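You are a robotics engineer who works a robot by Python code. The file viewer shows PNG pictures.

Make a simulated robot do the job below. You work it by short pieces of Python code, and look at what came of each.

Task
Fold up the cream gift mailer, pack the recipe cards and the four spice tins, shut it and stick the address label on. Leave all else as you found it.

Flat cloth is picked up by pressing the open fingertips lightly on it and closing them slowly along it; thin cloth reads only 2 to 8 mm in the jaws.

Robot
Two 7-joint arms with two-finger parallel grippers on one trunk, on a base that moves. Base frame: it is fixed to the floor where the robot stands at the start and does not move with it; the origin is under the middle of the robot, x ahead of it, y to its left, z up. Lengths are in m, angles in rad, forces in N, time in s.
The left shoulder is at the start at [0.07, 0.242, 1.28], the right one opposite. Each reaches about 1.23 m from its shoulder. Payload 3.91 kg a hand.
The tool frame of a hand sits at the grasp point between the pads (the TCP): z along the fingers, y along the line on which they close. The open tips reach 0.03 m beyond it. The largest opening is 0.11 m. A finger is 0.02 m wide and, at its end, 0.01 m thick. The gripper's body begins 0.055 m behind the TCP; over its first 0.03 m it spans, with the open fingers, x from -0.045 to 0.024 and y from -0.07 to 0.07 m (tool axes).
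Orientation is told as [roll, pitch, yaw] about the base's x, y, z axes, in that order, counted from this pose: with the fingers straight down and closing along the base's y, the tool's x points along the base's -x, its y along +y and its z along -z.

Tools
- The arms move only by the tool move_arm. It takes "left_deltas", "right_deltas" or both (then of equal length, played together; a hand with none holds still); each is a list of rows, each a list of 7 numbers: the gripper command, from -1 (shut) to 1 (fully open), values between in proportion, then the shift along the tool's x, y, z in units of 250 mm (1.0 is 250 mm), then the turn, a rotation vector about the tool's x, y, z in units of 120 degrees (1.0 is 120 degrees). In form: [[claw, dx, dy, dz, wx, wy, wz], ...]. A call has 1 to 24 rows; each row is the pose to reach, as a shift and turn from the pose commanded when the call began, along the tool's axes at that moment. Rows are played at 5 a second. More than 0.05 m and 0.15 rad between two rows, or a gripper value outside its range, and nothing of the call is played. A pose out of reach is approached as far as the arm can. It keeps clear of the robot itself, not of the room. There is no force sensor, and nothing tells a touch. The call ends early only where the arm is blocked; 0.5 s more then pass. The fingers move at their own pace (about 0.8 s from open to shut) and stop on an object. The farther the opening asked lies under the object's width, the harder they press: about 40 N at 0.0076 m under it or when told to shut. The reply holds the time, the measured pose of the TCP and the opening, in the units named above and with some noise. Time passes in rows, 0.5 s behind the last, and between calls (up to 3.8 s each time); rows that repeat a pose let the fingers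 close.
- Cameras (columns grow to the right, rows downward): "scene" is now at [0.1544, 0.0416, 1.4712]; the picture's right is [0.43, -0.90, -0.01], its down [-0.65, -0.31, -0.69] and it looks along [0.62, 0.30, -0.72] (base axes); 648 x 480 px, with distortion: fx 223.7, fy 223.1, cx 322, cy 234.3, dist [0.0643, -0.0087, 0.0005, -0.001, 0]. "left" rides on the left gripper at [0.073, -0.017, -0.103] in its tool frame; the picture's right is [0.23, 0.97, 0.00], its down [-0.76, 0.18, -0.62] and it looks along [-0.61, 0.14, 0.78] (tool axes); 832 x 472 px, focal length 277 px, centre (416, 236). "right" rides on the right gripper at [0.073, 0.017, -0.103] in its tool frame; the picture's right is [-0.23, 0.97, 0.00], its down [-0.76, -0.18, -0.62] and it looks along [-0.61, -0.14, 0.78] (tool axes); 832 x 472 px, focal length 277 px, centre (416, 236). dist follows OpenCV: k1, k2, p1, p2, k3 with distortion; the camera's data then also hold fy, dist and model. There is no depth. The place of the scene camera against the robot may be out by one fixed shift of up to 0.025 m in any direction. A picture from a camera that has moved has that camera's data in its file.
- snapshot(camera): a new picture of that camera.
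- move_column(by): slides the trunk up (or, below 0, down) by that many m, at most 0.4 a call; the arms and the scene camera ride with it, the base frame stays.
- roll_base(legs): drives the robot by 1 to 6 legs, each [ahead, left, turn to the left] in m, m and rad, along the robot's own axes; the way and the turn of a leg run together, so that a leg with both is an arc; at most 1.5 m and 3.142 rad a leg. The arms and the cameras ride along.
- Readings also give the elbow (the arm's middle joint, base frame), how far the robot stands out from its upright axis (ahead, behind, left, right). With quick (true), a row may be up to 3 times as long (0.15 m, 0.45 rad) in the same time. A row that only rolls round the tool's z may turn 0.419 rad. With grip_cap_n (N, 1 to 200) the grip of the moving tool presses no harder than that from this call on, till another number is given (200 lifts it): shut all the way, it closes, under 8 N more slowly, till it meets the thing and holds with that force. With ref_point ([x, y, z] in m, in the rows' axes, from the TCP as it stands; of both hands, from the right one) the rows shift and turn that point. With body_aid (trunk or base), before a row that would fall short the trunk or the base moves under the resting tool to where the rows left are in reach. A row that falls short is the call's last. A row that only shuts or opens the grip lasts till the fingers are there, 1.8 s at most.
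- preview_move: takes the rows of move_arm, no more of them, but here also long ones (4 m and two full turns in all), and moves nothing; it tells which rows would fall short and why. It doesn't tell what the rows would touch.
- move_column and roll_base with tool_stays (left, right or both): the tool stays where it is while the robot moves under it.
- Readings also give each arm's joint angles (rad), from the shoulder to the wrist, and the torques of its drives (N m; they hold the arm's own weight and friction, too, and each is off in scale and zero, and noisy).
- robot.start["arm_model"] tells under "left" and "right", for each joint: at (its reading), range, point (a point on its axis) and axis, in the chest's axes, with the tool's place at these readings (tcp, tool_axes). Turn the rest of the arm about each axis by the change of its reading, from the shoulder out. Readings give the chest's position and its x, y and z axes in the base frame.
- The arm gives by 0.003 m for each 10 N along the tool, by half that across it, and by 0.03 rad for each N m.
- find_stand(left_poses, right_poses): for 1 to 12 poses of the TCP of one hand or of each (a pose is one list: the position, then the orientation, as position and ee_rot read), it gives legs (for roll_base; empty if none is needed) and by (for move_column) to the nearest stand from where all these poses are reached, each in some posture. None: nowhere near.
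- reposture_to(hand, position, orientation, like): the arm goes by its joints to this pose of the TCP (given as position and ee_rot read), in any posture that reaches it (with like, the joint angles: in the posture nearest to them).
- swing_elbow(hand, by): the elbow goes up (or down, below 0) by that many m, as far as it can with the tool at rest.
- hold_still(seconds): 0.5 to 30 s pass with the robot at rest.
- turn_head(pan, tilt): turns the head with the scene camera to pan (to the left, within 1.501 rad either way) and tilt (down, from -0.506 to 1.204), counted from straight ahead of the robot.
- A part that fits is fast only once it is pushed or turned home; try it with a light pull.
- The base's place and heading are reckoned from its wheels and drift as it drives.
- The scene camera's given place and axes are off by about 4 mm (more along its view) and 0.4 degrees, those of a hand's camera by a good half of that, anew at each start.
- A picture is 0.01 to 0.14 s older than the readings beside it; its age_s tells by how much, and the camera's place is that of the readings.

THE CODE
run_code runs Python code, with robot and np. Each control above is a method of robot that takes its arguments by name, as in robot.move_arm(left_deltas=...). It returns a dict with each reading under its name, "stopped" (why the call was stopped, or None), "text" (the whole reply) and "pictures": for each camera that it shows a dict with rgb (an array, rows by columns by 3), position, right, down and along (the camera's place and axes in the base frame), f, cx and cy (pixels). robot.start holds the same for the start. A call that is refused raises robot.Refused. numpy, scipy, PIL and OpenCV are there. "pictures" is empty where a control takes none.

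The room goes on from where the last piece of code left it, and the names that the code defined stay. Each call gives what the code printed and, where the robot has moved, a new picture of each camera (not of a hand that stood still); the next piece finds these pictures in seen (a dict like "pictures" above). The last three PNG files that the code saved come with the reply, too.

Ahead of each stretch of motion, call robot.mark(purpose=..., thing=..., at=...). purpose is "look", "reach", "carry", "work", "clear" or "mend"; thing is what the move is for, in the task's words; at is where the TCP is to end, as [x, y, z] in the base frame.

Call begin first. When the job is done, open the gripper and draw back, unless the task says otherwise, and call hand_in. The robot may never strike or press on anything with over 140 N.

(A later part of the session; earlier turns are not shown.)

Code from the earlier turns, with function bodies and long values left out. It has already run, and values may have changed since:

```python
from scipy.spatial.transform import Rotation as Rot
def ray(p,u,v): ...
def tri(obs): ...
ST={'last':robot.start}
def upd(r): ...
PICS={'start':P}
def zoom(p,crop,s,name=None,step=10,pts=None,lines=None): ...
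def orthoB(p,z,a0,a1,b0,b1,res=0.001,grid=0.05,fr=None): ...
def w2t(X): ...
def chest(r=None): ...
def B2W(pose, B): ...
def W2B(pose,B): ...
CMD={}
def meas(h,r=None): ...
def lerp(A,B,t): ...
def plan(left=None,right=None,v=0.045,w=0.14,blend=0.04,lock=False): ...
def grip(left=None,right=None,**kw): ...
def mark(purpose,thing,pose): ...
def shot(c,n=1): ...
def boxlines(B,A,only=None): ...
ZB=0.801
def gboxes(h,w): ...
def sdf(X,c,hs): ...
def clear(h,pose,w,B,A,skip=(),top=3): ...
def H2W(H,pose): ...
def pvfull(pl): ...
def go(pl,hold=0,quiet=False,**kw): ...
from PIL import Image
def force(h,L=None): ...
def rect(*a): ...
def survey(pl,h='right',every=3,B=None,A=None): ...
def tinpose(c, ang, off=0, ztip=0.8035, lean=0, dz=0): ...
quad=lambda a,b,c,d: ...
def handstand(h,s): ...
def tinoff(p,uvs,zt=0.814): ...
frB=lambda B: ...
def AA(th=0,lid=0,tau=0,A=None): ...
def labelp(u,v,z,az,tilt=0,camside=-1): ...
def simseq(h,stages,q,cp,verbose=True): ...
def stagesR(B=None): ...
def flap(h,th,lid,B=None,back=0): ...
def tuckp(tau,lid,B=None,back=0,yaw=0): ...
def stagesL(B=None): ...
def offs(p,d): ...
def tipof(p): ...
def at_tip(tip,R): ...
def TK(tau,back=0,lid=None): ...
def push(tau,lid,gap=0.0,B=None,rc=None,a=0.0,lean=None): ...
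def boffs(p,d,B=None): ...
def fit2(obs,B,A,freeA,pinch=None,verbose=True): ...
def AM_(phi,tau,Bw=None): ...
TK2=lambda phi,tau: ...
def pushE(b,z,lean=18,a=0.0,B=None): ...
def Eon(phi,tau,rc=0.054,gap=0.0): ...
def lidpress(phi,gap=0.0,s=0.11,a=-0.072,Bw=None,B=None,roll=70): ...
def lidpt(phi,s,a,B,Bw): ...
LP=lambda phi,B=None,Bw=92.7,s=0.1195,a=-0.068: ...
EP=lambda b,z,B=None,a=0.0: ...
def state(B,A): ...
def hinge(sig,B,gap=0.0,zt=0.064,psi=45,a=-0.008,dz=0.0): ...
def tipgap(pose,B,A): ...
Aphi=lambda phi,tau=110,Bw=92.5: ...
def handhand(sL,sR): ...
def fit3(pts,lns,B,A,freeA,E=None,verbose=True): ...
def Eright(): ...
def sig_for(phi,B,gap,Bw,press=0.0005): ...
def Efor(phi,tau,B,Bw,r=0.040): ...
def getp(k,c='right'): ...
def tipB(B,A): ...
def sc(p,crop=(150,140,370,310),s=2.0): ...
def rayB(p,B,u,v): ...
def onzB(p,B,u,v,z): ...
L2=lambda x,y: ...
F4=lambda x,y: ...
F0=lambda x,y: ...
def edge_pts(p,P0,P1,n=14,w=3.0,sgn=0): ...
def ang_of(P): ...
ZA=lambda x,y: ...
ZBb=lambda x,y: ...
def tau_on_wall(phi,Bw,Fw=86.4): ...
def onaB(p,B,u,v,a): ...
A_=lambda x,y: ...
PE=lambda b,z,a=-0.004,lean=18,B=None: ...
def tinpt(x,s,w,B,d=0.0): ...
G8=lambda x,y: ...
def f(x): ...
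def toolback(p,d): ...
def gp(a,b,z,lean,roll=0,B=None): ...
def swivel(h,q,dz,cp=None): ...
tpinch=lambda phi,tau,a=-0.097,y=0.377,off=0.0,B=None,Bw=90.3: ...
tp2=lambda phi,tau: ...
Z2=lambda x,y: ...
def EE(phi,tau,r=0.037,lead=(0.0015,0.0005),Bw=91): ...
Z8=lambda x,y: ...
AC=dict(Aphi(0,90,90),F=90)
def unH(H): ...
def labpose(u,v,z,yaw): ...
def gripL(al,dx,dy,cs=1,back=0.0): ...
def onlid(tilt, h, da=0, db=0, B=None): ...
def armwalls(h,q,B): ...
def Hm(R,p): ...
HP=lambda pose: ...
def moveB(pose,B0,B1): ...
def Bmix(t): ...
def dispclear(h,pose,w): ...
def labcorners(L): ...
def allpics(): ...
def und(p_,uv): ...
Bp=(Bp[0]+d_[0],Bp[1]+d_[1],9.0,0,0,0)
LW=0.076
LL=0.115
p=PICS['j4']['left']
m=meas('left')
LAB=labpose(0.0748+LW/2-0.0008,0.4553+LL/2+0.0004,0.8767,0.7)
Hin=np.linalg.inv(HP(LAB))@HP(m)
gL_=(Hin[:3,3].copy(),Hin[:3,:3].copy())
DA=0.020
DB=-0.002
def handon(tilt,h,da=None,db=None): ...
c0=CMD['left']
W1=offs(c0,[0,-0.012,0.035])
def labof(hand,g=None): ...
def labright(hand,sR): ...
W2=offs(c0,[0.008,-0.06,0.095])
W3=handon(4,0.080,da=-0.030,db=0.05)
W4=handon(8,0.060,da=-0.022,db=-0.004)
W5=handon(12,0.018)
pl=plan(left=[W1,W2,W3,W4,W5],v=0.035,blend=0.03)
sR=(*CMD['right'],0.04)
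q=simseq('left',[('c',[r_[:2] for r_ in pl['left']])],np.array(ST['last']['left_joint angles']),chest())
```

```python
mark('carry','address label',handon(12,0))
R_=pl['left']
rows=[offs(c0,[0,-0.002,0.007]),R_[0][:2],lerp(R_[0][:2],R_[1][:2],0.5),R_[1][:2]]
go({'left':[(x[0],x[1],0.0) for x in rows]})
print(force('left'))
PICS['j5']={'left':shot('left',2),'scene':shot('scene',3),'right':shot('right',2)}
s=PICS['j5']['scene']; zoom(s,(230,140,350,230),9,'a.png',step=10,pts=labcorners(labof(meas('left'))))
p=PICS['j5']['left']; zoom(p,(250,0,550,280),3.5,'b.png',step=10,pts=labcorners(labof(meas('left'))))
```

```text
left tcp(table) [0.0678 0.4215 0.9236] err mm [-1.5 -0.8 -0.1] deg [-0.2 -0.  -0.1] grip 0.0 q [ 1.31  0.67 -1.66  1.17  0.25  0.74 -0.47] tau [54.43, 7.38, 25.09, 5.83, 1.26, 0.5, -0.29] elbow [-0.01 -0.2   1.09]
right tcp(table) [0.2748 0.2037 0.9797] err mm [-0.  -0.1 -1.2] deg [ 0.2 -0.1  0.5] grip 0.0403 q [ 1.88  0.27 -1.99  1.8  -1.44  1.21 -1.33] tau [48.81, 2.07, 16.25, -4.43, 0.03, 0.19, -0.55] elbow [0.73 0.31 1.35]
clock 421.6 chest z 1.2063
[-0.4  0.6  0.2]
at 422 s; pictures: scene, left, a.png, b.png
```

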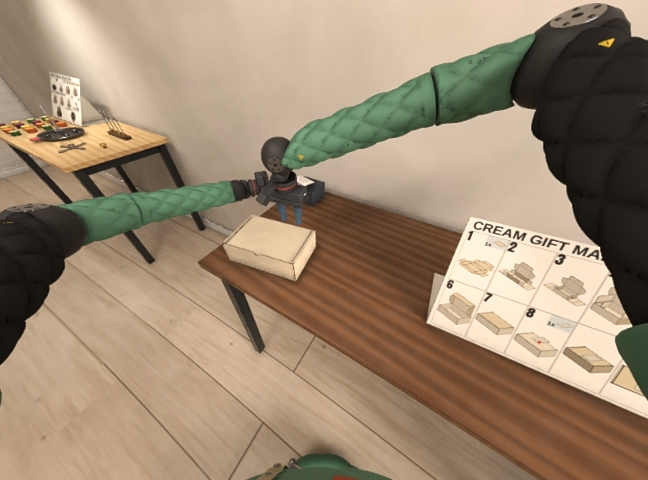

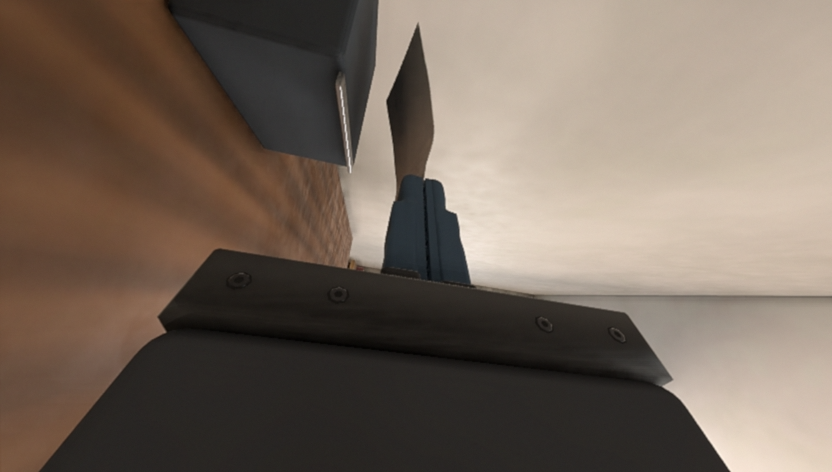

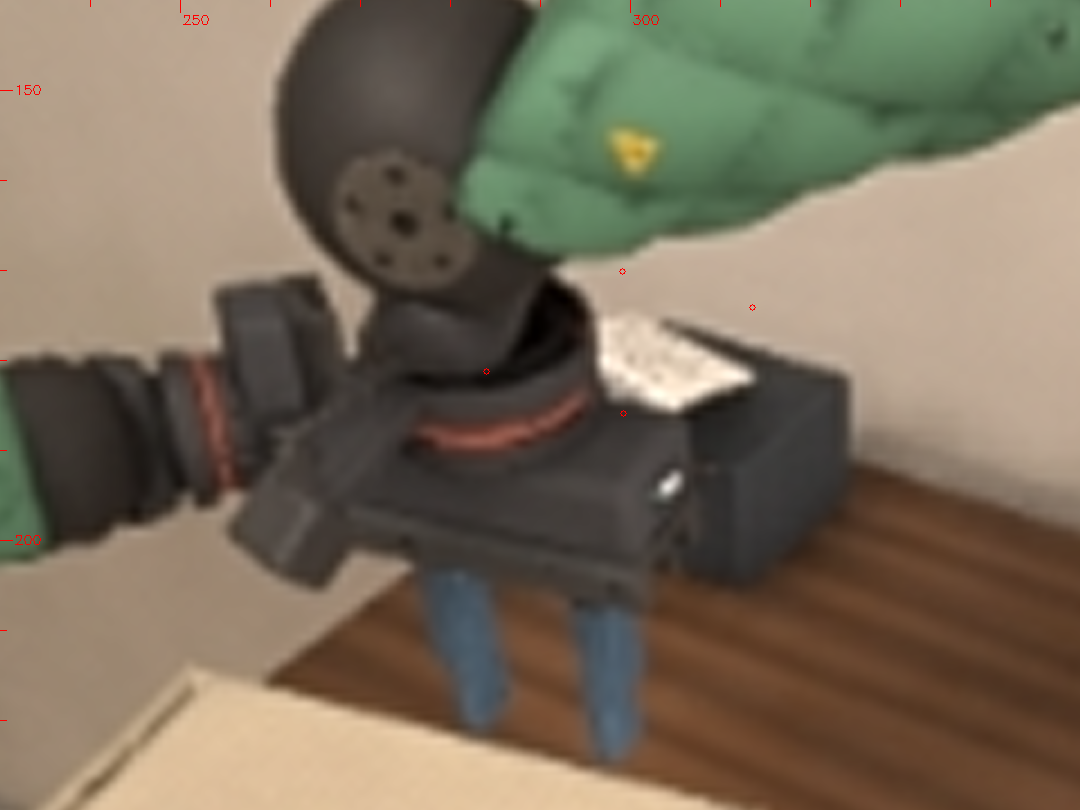

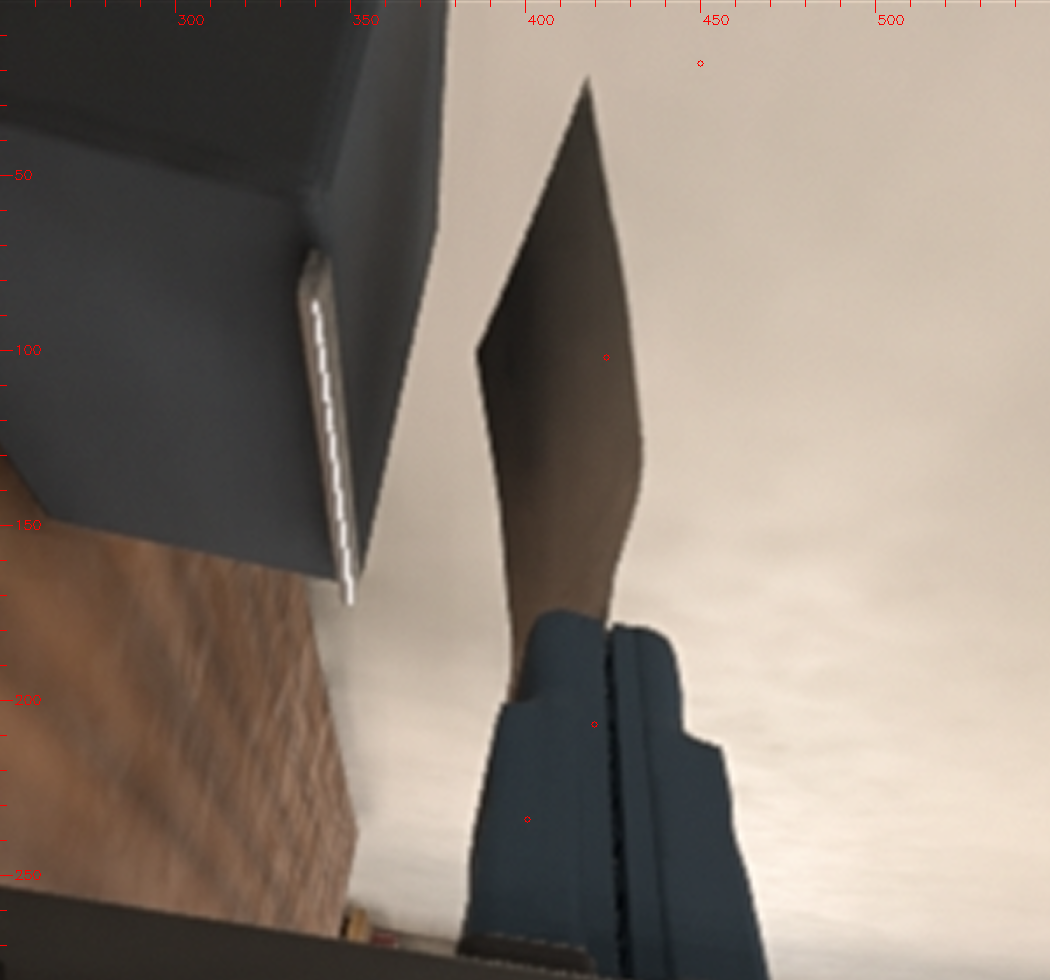

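```python
p=PICS['j5']['left']; s=PICS['j5']['scene']; m=meas('left'); L_=labof(m)
tolab=lambda X:(X-L_[0])@L_[1]
X,e=tri([(p,386.2,100.2),(s,314.2,182)]); print('far right',np.round(tolab(X),4),e,w2t(X))
for nm,uv,tg in(('far left',(417.6,21.5),(-LW/2,LL/2)),('far right',(386.2,100.2),(LW/2,LL/2)),('kink',(433.5,130),(-LW/2,0))):
    o,d=ray(p,*uv); print(nm)
    for t in np.arange(0.16,0.31,0.015): print('  ',np.round(tolab(o+t*d)*1000,1))
```

```text
far right [ 0.0428  0.0528 -0.0324] [0.0019608720140466837, 0.0019608720140467857] [0.1553 0.5428 0.8908]
far left
   [-62.1  21.2 -18.1]
   [-52.2  32.4 -18. ]
   [-42.3  43.7 -17.9]
   [-32.4  54.9 -17.9]
   [-22.5  66.2 -17.8]
   [-12.5  77.4 -17.7]
   [ -2.6  88.7 -17.6]
   [  7.3  99.9 -17.5]
   [ 17.2 111.1 -17.4]
   [ 27.2 122.4 -17.3]
far right
   [-38.6  -5.  -26.2]
   [-26.4   3.8 -26.9]
   [-14.3  12.6 -27.6]
   [ -2.2  21.4 -28.2]
   [ 10.   30.2 -28.9]
   [ 22.1  39.  -29.6]
   [ 34.2  47.7 -30.3]
   [ 46.4  56.5 -30.9]
   [ 58.5  65.3 -31.6]
   [ 70.6  74.1 -32.3]
kink
   [-34.8 -12.6   1.2]
   [-22.3  -4.5   3.1]
   [-9.8  3.6  5. ]
   [ 2.7 11.7  6.9]
   [15.2 19.8  8.8]
   [27.7 27.9 10.7]
   [40.2 36.  12.6]
   [52.7 44.1 14.5]
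   [65.1 52.1 16.4]
   [77.6 60.2 18.3]
at 422 s; pictures: none, as the robot has not moved
```

```python
FARL=np.array([-0.0375,0.0490,-0.018]); FARR=np.array([0.0365,0.0490,-0.0305])     # in the hand-fixed label frame
def lab2(tilt,roll,h,da=0.020,bfar=0.053,yaw=0):
    R=(Rot.from_euler('z',yaw,degrees=True)*Rot.from_euler('x',-tilt,degrees=True)*Rot.from_euler('y',-roll,degrees=True)).as_matrix()
    mid=(FARL+FARR)/2
    return B2W((np.array([da,bfar,0.0805+h])-R@mid,R),Bp)
def hand2(*a,**k): return H2W(HP(lab2(*a,**k)),gL_)
for t,r_ in((4,8),(6,8),(8,9)):
    L_=lab2(t,r_,0); hp=hand2(t,r_,0)
    print(t,r_,[np.round(W2B((L_[0]+L_[1]@x,np.eye(3)),Bp)[0]*1000,1) for x in(FARL,FARR,np.array([-0.025,-0.044,0]))],clear('left',hp,0,Bp,AC),clear('left',hand2(t,r_,-0.010),0.006,Bp,AC))
W1b=R_[2][:2]; W3=hand2(2,3,0.058,da=-0.028,bfar=0.10); W4=hand2(4,6,0.044,da=-0.020,bfar=0.049); W5=hand2(6,8,0.014,bfar=0.051)
pl=plan(left=[W1b,W2,W3,W4,W5],v=0.035,blend=0.03)
for r_ in pl['left']: 
    L_=labof(r_[:2]); print(np.round(w2t(r_[0]),3),clear('left',r_[:2],0.0,Bp,AC,top=2),handhand(r_,sR),labright(r_[:2],sR),round((L_[0]+L_[1]@FARR)[2]-ZB-0.0805,3))
q=simseq('left',[('c',[r_[:2] for r_ in pl['left']])],np.array(ST['last']['left_joint angles']),chest()); print(armwalls('left',q,Bp))
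print(pvfull(pl))
```

```text
4 8 [array([-17.5,  53.1,  81.5]), array([57.5, 52.9, 79.5]), array([ -7.6, -38.3, 107.5])] [(5, 'F', 'fin-'), (5, 'lid', 'fin-'), (5, 'tuck', 'fin-')] [(-7, 'F', 'fin-'), (-7, 'lid', 'fin-'), (-7, 'tuck', 'fin-')]
6 8 [array([-17.5,  53.1,  81.5]), array([57.5, 52.9, 79.5]), array([ -7.6, -37.3, 110.7])] [(7, 'F', 'body'), (7, 'lid', 'body'), (8, 'oL', 'cam')] [(-3, 'F', 'fin-'), (-3, 'lid', 'fin-'), (-3, 'tuck', 'fin-')]
8 9 [array([-17.5,  53.1,  80.9]), array([57.5, 52.9, 80.1]), array([ -8. , -36.3, 113.4])] [(7, 'F', 'body'), (8, 'lid', 'body'), (9, 'oL', 'cam')] [(0, 'F', 'fin-'), (0, 'lid', 'fin-'), (0, 'tuck', 'fin-')]
[0.071 0.41  0.94 ] [(64, 'oL', 'wrist'), (67, 'B', 'wrist')] 0.195 0.228 0.028
[0.075 0.388 0.965] [(60, 'oL', 'block'), (62, 'B', 'block')] 0.175 0.198 0.053
[0.082 0.357 0.971] [(44, 'oL', 'block'), (45, 'B', 'block')] 0.155 0.167 0.059
[0.091 0.324 0.97 ] [(34, 'oL', 'body'), (36, 'B', 'body')] 0.135 0.141 0.058
[0.099 0.291 0.969] [(23, 'B', 'body'), (23, 'oL', 'body')] 0.121 0.112 0.057
[0.107 0.259 0.969] [(22, 'iL', 'body'), (22, 'oL', 'body')] 0.115 0.082 0.057
[0.115 0.226 0.968] [(21, 'iL', 'body'), (21, 'oL', 'body')] 0.102 0.053 0.056
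[0.123 0.194 0.967] [(20, 'iL', 'body'), (20, 'oL', 'body')] 0.089 0.031 0.055
[0.131 0.161 0.966] [(18, 'oL', 'body'), (18, 'sL', 'body')] 0.084 0.027 0.054
[0.139 0.129 0.963] [(14, 'iL', 'body'), (14, 'oL', 'body')] 0.083 0.024 0.05
[0.152 0.1   0.953] [(7, 'F', 'body'), (8, 'lid', 'body')] 0.092 0.023 0.041
[0.178 0.098 0.933] [(11, 'F', 'body'), (12, 'lid', 'body')] 0.083 0.015 0.021
[0.189 0.101 0.926] [(10, 'F', 'body'), (10, 'oL', 'cam')] 0.079 0.022 0.013
c        [ 0.91  1.21 -1.39  2.07  0.59  0.32 -0.85] err 0.000 margin J4 0.45 min|q6| 0.32 [-0.05 -0.52  1.07]
(0.079, 0.086)
every row is in reach
at 422 s; pictures: scene
```

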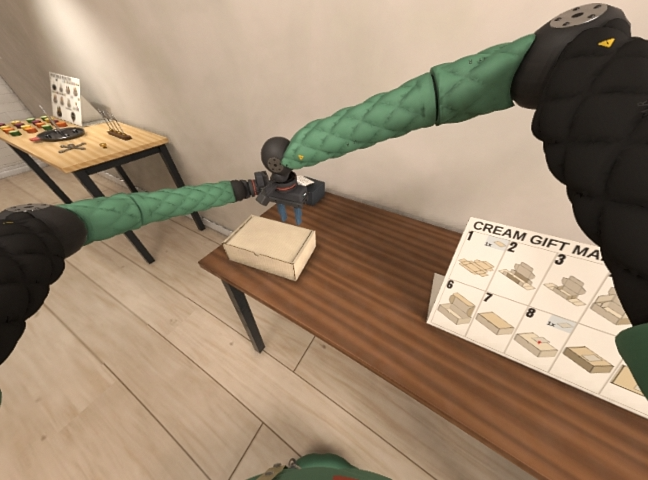

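```python
W3=hand2(2,2,0.062,da=-0.032,bfar=0.09); W4=hand2(4,4,0.052,da=-0.024,bfar=0.034); W4b=hand2(7,6,0.022,da=0.004,bfar=0.042); W5=hand2(8,7,0.014,bfar=0.050)
pl=plan(left=[W1b,W2,W3,W4,W4b,W5],v=0.033,blend=0.03)
mn=9
for r_ in pl['left']: 
    L_=labof(r_[:2]); c_=clear('left',r_[:2],0.0,Bp,AC,top=2); mn=min(mn,c_[0][0]*1e-3,labright(r_[:2],sR)); print(np.round(w2t(r_[0]),3),c_,handhand(r_,sR),labright(r_[:2],sR),round((L_[0]+L_[1]@FARR)[2]-ZB-0.0805,3))
print(mn)
if mn>=0.011:
    mark('carry','address label',hand2(8,7,0))
    go(pl); print(force('left'))
    PICS['j6']={'left':shot('left',2),'scene':shot('scene',3),'right':shot('right',3)}
    L_=labof(meas('left')); pts=[L_[0]+L_[1]@x for x in(FARL,FARR,np.array([-LW/2,-LL/2,0]),np.array([LW/2,-LL/2,-0.008]))]
    zoom(PICS['j6']['scene'],(210,170,330,290),8,'a.png',step=10,pts=pts)
    zoom(PICS['j6']['left'],(250,0,550,280),3.5,'b.png',step=10,pts=pts)
    zoom(PICS['j6']['right'],(330,0,690,240),3.5,'c.png',step=10,pts=pts)
```

```text
[0.071 0.41  0.939] [(64, 'oL', 'wrist'), (67, 'B', 'wrist')] 0.195 0.228 0.027
[0.075 0.39  0.964] [(60, 'oL', 'block'), (63, 'B', 'block')] 0.176 0.199 0.052
[0.081 0.359 0.971] [(46, 'oL', 'block'), (47, 'B', 'block')] 0.157 0.169 0.059
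[0.089 0.327 0.971] [(37, 'oL', 'block'), (38, 'B', 'block')] 0.138 0.143 0.059
[0.096 0.295 0.971] [(25, 'B', 'body'), (25, 'oL', 'body')] 0.124 0.117 0.059
[0.103 0.264 0.971] [(25, 'iL', 'body'), (25, 'oL', 'body')] 0.117 0.087 0.058
[0.11  0.232 0.971] [(25, 'iL', 'body'), (25, 'oL', 'body')] 0.105 0.059 0.058
[0.118 0.2   0.971] [(24, 'oL', 'body'), (24, 'sL', 'body')] 0.091 0.037 0.058
[0.125 0.168 0.971] [(24, 'oL', 'body'), (24, 'sL', 'body')] 0.085 0.031 0.057
[0.132 0.137 0.97 ] [(23, 'oL', 'body'), (23, 'sL', 'body')] 0.082 0.028 0.056
[0.141 0.105 0.967] [(20, 'oL', 'body'), (20, 'sL', 'body')] 0.086 0.025 0.053
[0.157 0.082 0.955] [(26, 'F', 'body'), (27, 'lid', 'body')] 0.098 0.021 0.04
[0.179 0.094 0.935] [(18, 'F', 'body'), (19, 'lid', 'body')] 0.086 0.017 0.018
[0.189 0.101 0.931] [(11, 'oL', 'cam'), (12, 'F', 'body')] 0.077 0.021 0.012
0.011
left tcp(table) [0.1899 0.1001 0.9291] err mm [ 0.9 -1.1 -1.4] deg [ 0.  -0.  -0.1] grip 0.0 q [ 0.97  1.23 -1.43  2.1   0.57  0.28 -0.82] tau [26.58, 22.29, 22.76, 11.05, 0.72, 0.92, -0.26] elbow [-0.05 -0.52  1.09]
right tcp(table) [0.2744 0.204  0.9797] err mm [-0.4  0.2 -1.2] deg [ 0.2 -0.1  0.5] grip 0.0403 q [ 1.88  0.27 -1.99  1.79 -1.44  1.21 -1.34] tau [49.79, 2.31, 17.31, -3.23, -0.06, -0.03, -0.4] elbow [0.73 0.31 1.35]
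clock 425.5 chest z 1.205
[ 1.3 -0.9 -1.6]
at 426 s; pictures: scene, left, a.png, b.png, c.png
```

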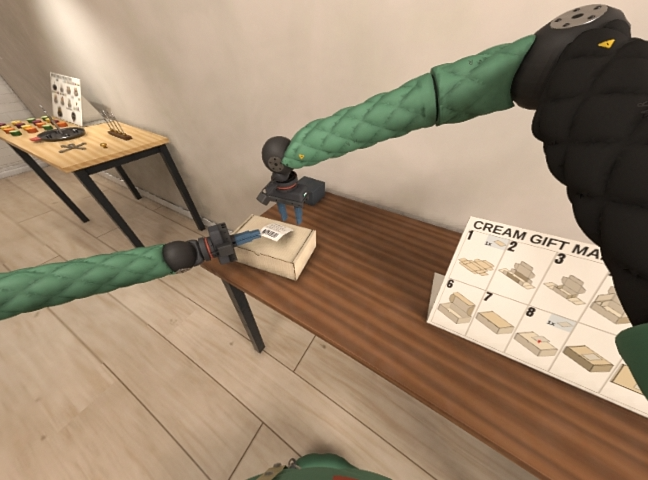

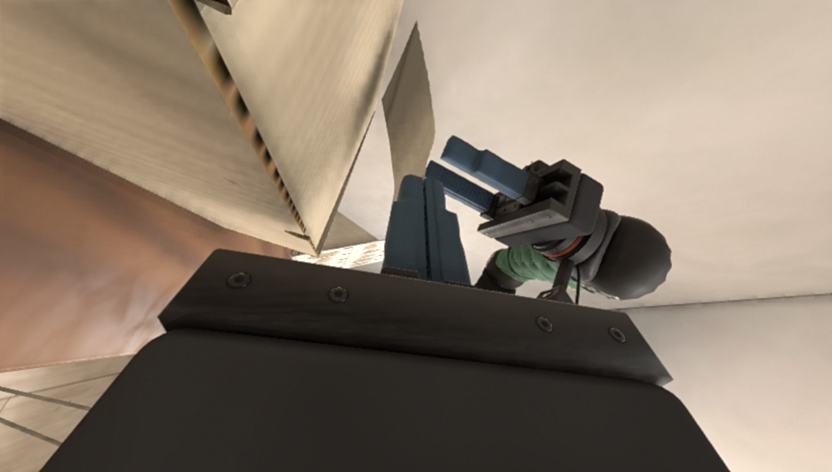

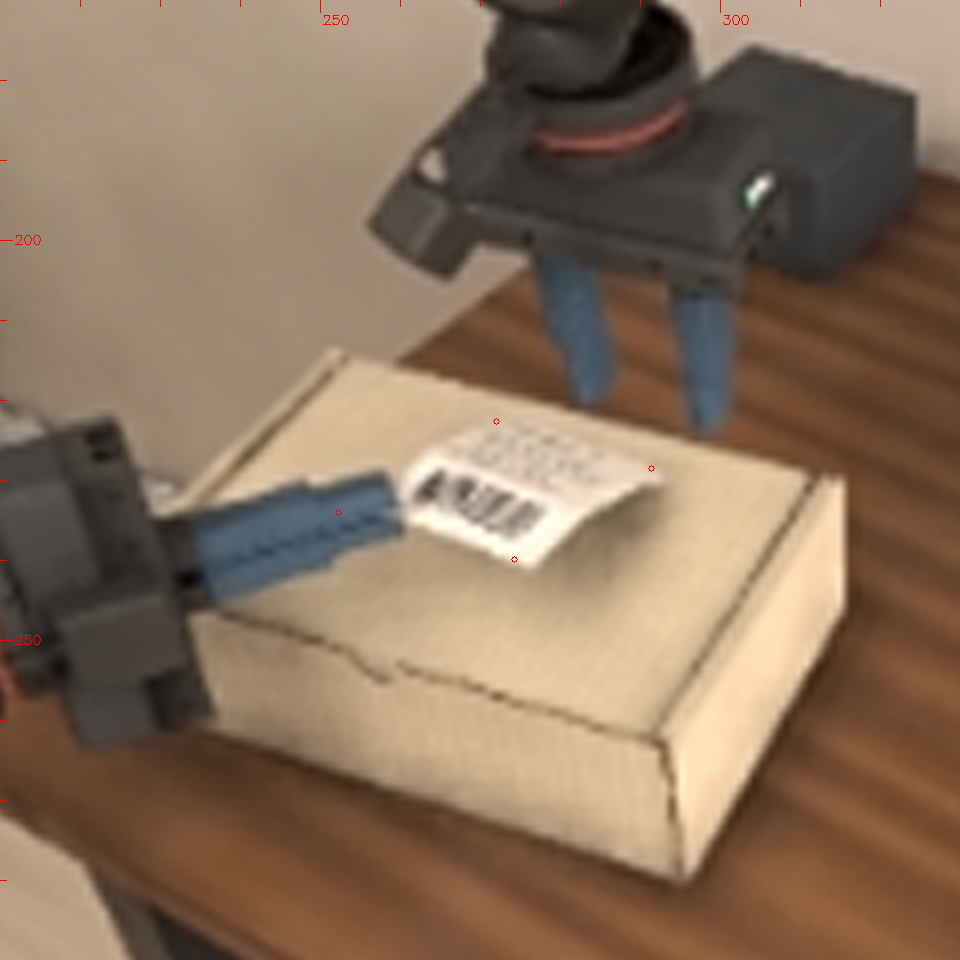

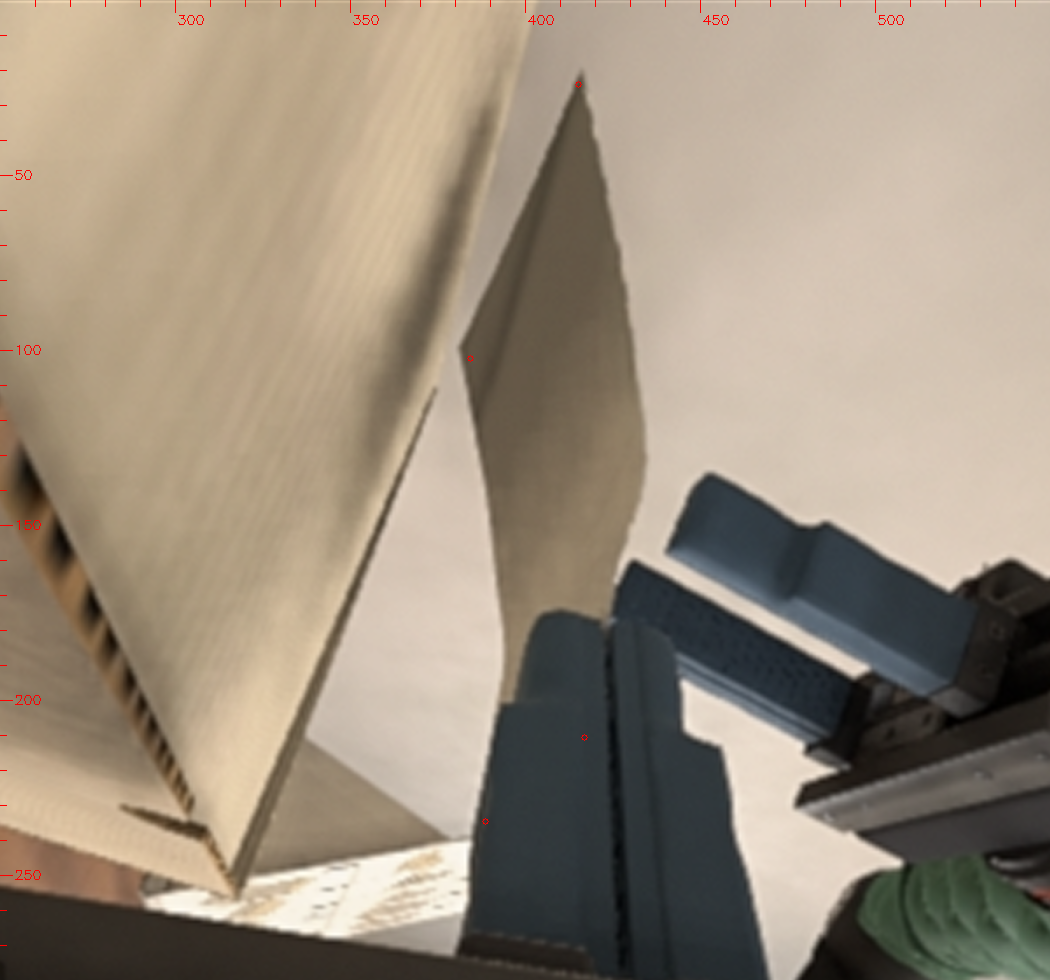

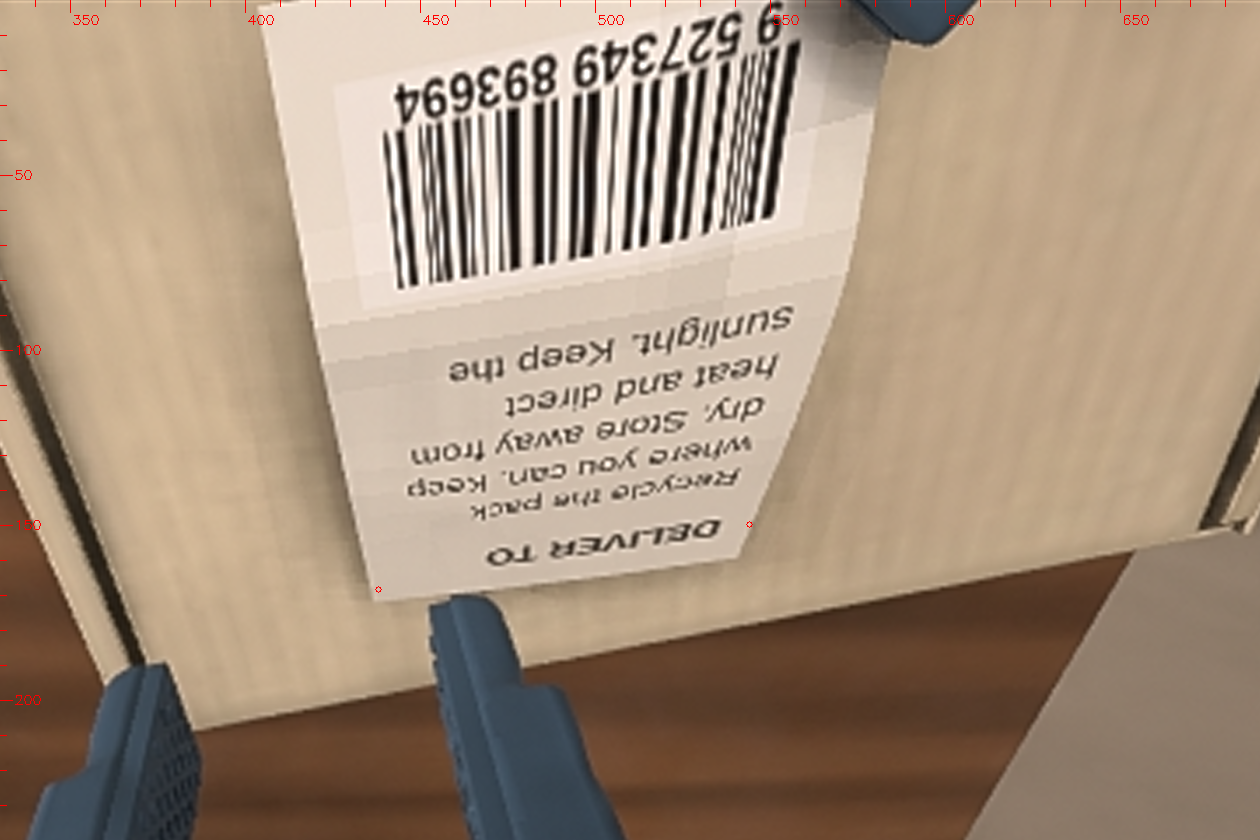

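```python
pL=PICS['j6']['left']; pR=PICS['j6']['right']
toB=lambda X:W2B((X,np.eye(3)),Bp)[0]
XL,e1=tri([(pL,416,20),(pR,541,159.3)]); XR,e2=tri([(pL,381,99.5),(pR,436.4,172)])
print(np.round(toB(XL)*1000,1),np.round(e1,4),np.round(toB(XR)*1000,1),np.round(e2,4),np.linalg.norm(XL-XR))
L_=labof(meas('left')); print(np.round(tolab(XL)*1000,1),np.round(tolab(XR)*1000,1))
im=orthoB(pR,ZB+0.0825,-0.16,0.16,-0.04,0.12,0.0003,0.02,fr=frB(Bp)); Image.fromarray(im).save('a.png')
zoom(pL,(0,0,832,472),1.6,'b.png',step=20,lines=boxlines(Bp,AC,only=('lid','F','sL','sR')))
```

```text
[-14.4  55.5  94.8] [0.0008 0.0008] [60.8 52.2 88.3] [0.0009 0.0009] 0.07547064602089852
[-35.2  55.4 -17.4] [ 38.5  53.2 -33.4]
at 426 s; pictures: a.png, b.png
```

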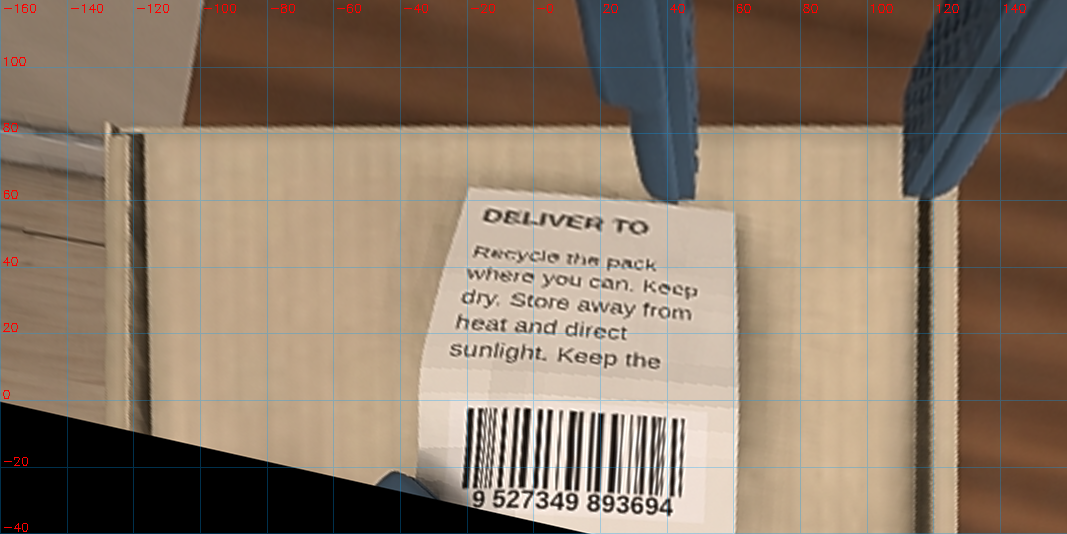

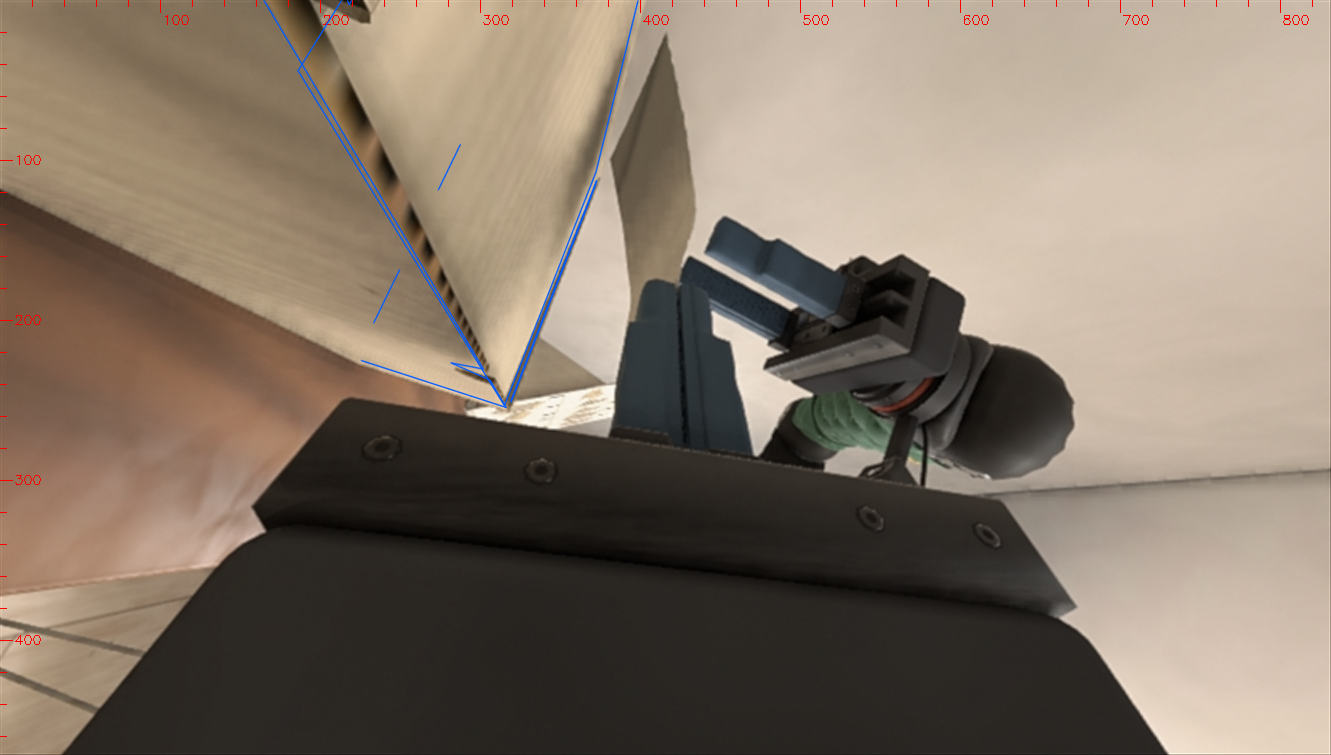

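```python
FARL=tolab(XL); FARR=tolab(XR)
def showlab(*a,**k):
    L_=lab2(*a,**k); hp=hand2(*a,**k)
    print(a,k,[np.round(toB(L_[0]+L_[1]@x)*1000,1) for x in(FARL,FARR,np.array([-0.025,-0.044,0]))],clear('left',hp,0,Bp,AC),clear('left',offs(hp,[0,0,0.003]),0.007,Bp,AC,top=1))
for t,r_,y in((8,7,2),(9,9,2),(10,10,2),(10,9,2.5),(11,10,2.5)):
    showlab(t,r_,-0.002,bfar=0.0555,yaw=y)
```

```text
(8, 7, -0.002) {'bfar': 0.0555, 'yaw': 2} [array([-17.6,  55.7,  81.8]), array([57.6, 55.3, 75.2]), array([ -6.2, -39.7, 113.9])] [(13, 'F', 'body'), (13, 'oL', 'cam'), (14, 'lid', 'fin-')] [(13, 'F', 'body')]
(9, 9, -0.002) {'bfar': 0.0555, 'yaw': 2} [array([-17.7,  55.6,  80.4]), array([57.7, 55.4, 76.6]), array([ -7. , -39.3, 114.5])] [(13, 'F', 'body'), (13, 'oL', 'cam'), (14, 'lid', 'fin-')] [(13, 'oL', 'cam')]
(10, 10, -0.002) {'bfar': 0.0555, 'yaw': 2} [array([-17.7,  55.5,  79.8]), array([57.7, 55.5, 77.2]), array([ -7.4, -38.8, 115.6])] [(13, 'oL', 'cam'), (14, 'F', 'body'), (15, 'lid', 'body')] [(13, 'oL', 'cam')]
(10, 9, -0.002) {'bfar': 0.0555, 'yaw': 2.5} [array([-17.7,  55.3,  80.4]), array([57.7, 55.7, 76.6]), array([ -6.2, -38.9, 116.2])] [(13, 'oL', 'cam'), (15, 'F', 'body'), (15, 'lid', 'body')] [(13, 'oL', 'cam')]
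(11, 10, -0.002) {'bfar': 0.0555, 'yaw': 2.5} [array([-17.7,  55.2,  79.7]), array([57.7, 55.8, 77.3]), array([ -6.6, -38.3, 117.3])] [(13, 'oL', 'cam'), (15, 'F', 'body'), (16, 'eFL', 'cam')] [(13, 'oL', 'cam')]
at 426 s; pictures: none, as the robot has not moved
```

```python
HD=hand2(9,9,-0.002,bfar=0.0555,yaw=2); HM=hand2(9,9,0.006,bfar=0.0555,yaw=2)
mark('carry','address label',HD)
go({'left':[(*HM,0.0),(*lerp(HM,HD,0.65),0.0),(*HD,0.0)]}); print(force('left'))
PICS['j7']={'left':shot('left',2),'scene':shot('scene',2),'right':shot('right',3)}
L_=labof(meas('left')); pts=[L_[0]+L_[1]@x for x in(FARL,FARR)]
zoom(PICS['j7']['left'],(250,0,550,280),3.5,'b.png',step=10,pts=pts)
zoom(PICS['j7']['right'],(330,0,690,240),3.5,'c.png',step=10,pts=pts)
im=orthoB(PICS['j7']['right'],ZB+0.0815,-0.06,0.14,-0.04,0.10,0.0002,0.02,fr=frB(Bp)); Image.fromarray(im).save('a.png')
```

```text
left tcp(table) [0.1892 0.1009 0.9159] err mm [-1.1  0.5 -0.5] deg [ 0.2  0.4 -0.2] grip 0.0 q [ 0.86  1.22 -1.34  2.1   0.66  0.26 -0.9 ] tau [27.14, 24.4, 23.47, 11.7, 0.71, 0.94, -0.25] elbow [-0.05 -0.53  1.07]
right tcp(table) [0.2744 0.2041 0.9796] err mm [-0.4  0.3 -1.3] deg [ 0.2 -0.1  0.5] grip 0.0403 q [ 1.88  0.27 -1.99  1.79 -1.44  1.21 -1.34] tau [48.65, 1.12, 18.67, -3.85, 0.07, -0.06, -0.16] elbow [0.73 0.31 1.35]
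clock 426.6 chest z 1.2051
[ 1.2 -3.8 -2.4]
at 427 s; pictures: scene, left, b.png, c.png, a.png
```

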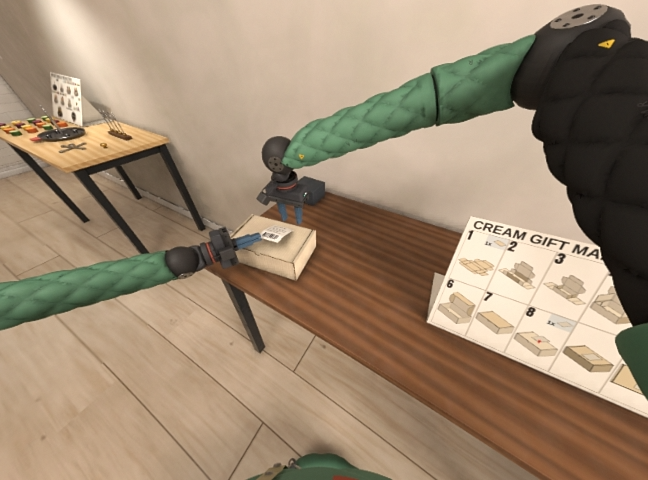

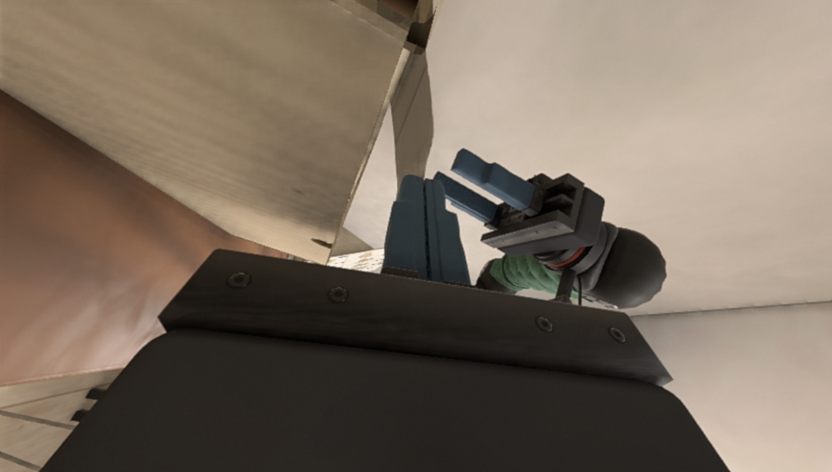

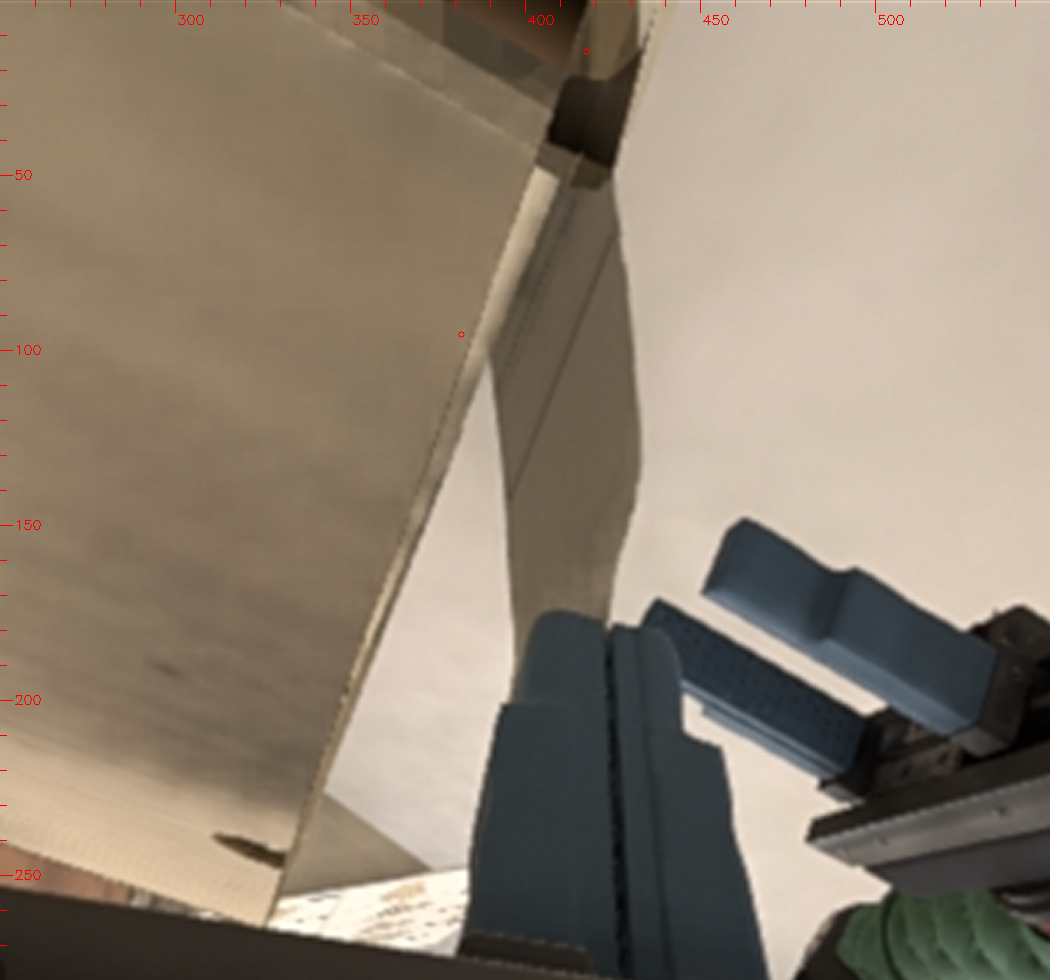

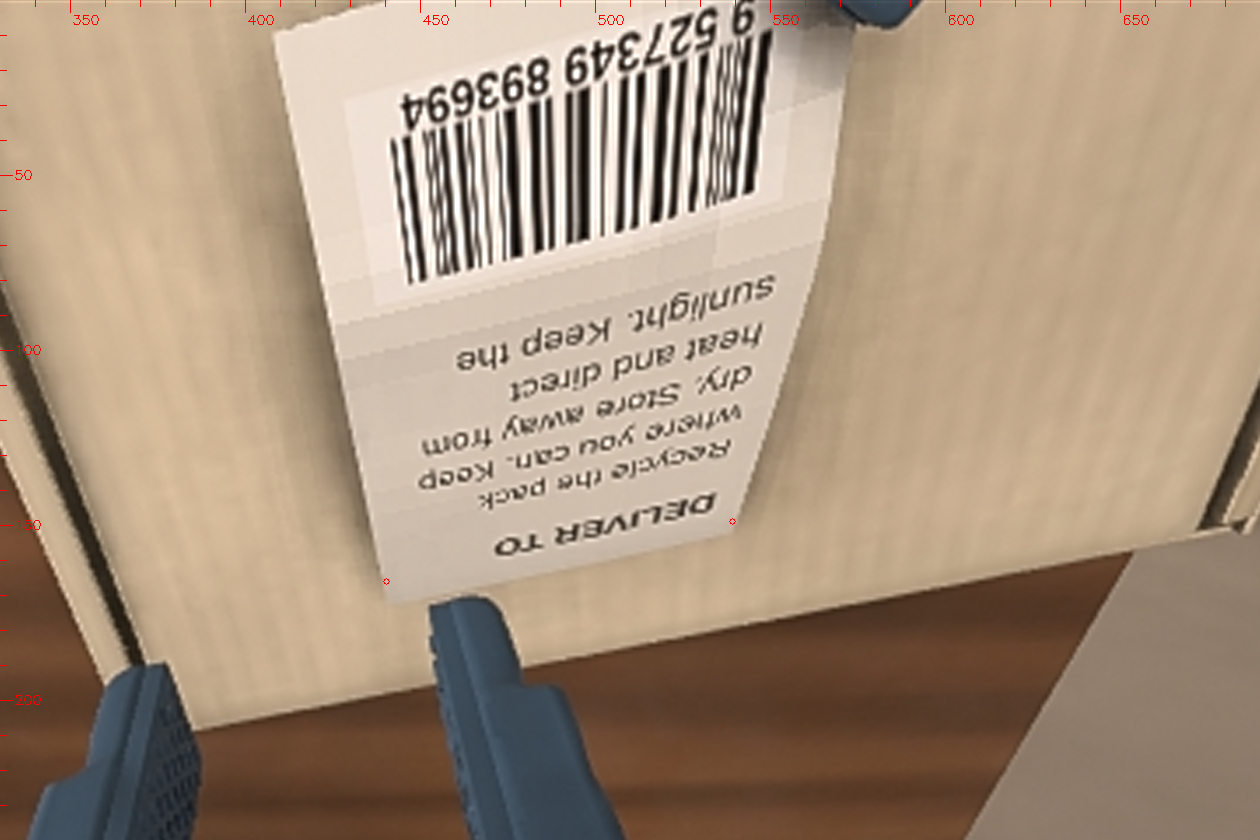

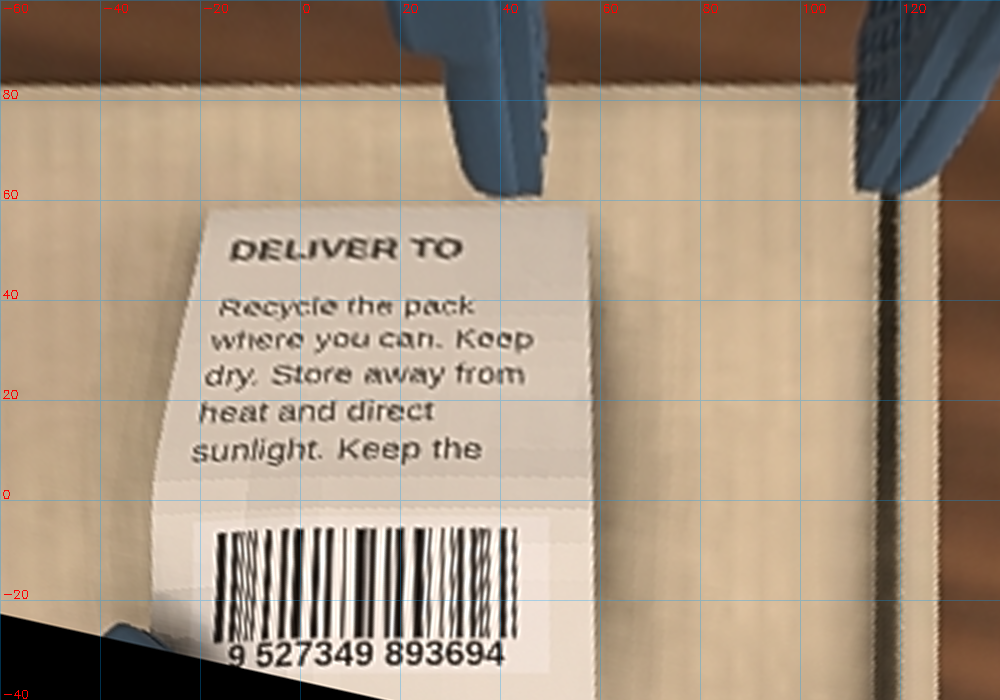

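```python
AL_=0.0193
P1=gp(AL_+0.012,0.046,0.118,5); P2=gp(AL_,0.049,0.098,5); P3=gp(AL_,0.049,0.0845,5)
sL=(*CMD['left'],0.0)
pl=plan(right=[P1,P2,P3],v=0.025,blend=0.012)
for r_ in pl['right']: print(np.round(toB(tipof(r_[:2])),4),handhand(sL,r_))
f0R=force('right'); print(f0R)
mark('work','address label',gp(AL_,0.049,0.081,5))
go(pl); print(force('right'),np.round(toB(tipof(meas('right'))),4))
PICS['j8']={'left':shot('left',2),'right':shot('right',2)}
zoom(PICS['j8']['left'],(250,0,550,280),3.5,'b.png',step=10)
```

```text
[0.0619 0.0327 0.142 ] 0.077
[0.0449 0.0401 0.1287] 0.071
[0.0292 0.0464 0.1137] 0.069
[0.0195 0.049  0.0936] 0.059
[0.0193 0.049  0.0845] 0.056
[ 0.3  1.  -1.1]
left tcp(table) [0.1902 0.1007 0.9151] err mm [-0.1  0.4 -1.3] deg [-0.3  0.3  0.1] grip 0.0 q [ 0.86  1.22 -1.34  2.1   0.66  0.26 -0.9 ] tau [27.12, 26.19, 24.64, 13.7, 0.63, 1.48, -0.47] elbow [-0.05 -0.53  1.07]
right tcp(table) [0.2188 0.2153 0.9164] err mm [-0.7 -0.7  1. ] deg [ 0.1 -0.   0.4] grip 0.0398 q [ 1.79  0.17 -2.02  1.63 -1.47  1.16 -1.37] tau [46.48, 1.81, 16.14, -4.31, -0.3, -0.31, -0.34] elbow [0.68 0.3  1.31]
clock 428.1 chest z 1.2063
[ 2.7 -1.4  5.9] [0.0185 0.0484 0.0855]
at 428 s; pictures: scene, right, b.png
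```

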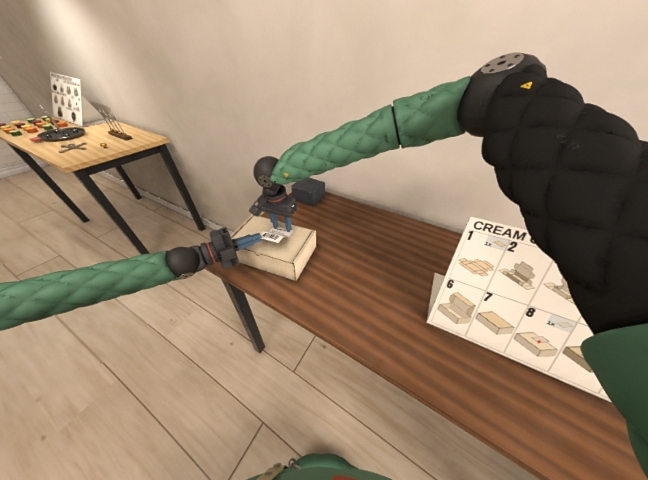

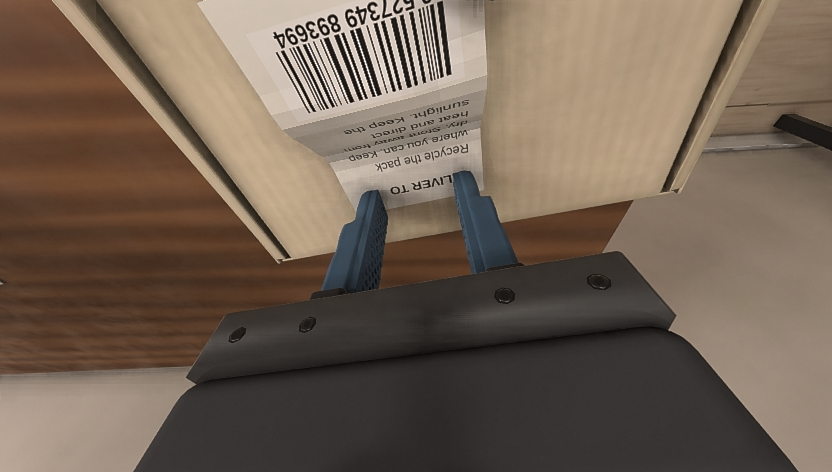

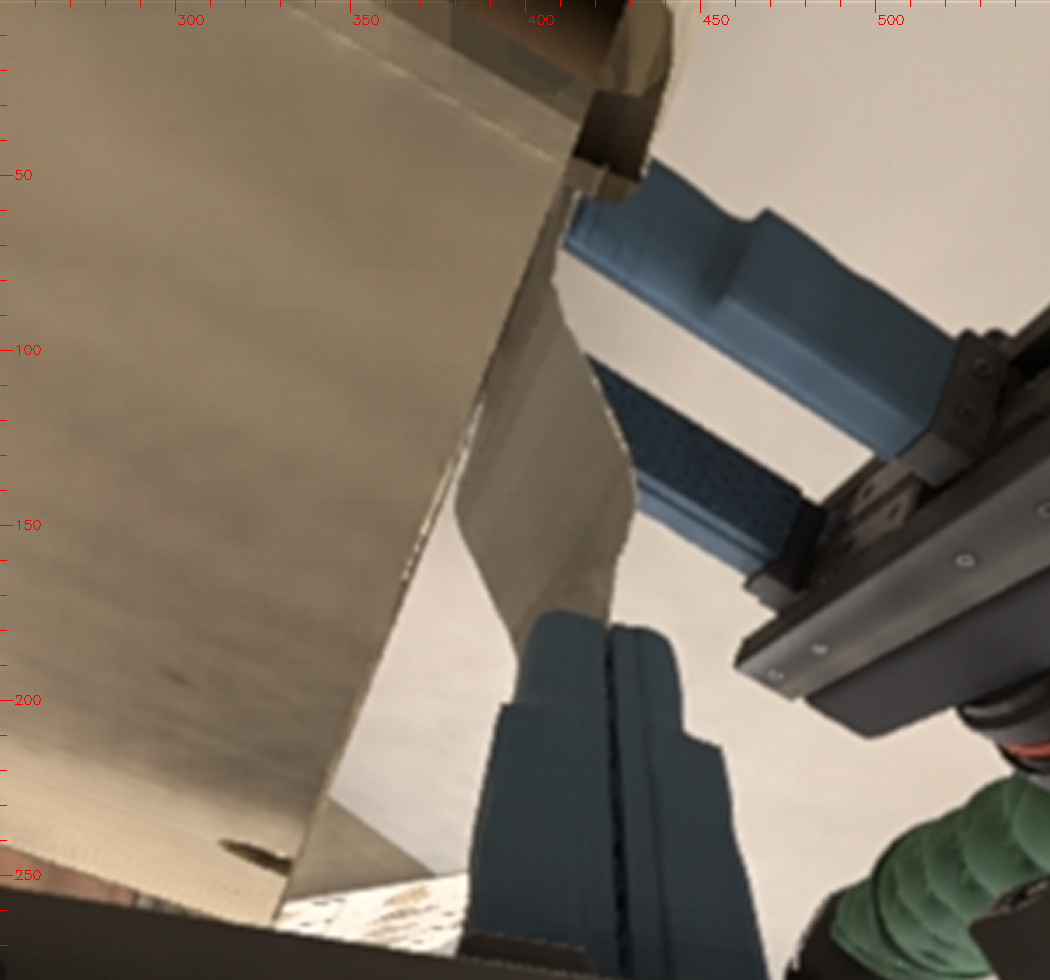

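```python
pR=PICS['j8']['right']
zoom(pR,(180,0,540,240),3.5,'a.png',step=10)
im=orthoB(pR,ZB+0.0825,-0.14,0.14,-0.04,0.10,0.00022,0.02,fr=frB(Bp)); Image.fromarray(im).save('b.png')
for i in range(3):
    upd(robot.snapshot(camera='scene')) if False else None
print(force('left'),force('right'))
s=shot('scene',3); zoom(s,(210,170,330,290),8,'c.png',step=10)
```

```text
[ 1.1  1.8 -5.6] [ 2.7 -1.4  5.9]
at 428 s; pictures: a.png, b.png, c.png
```

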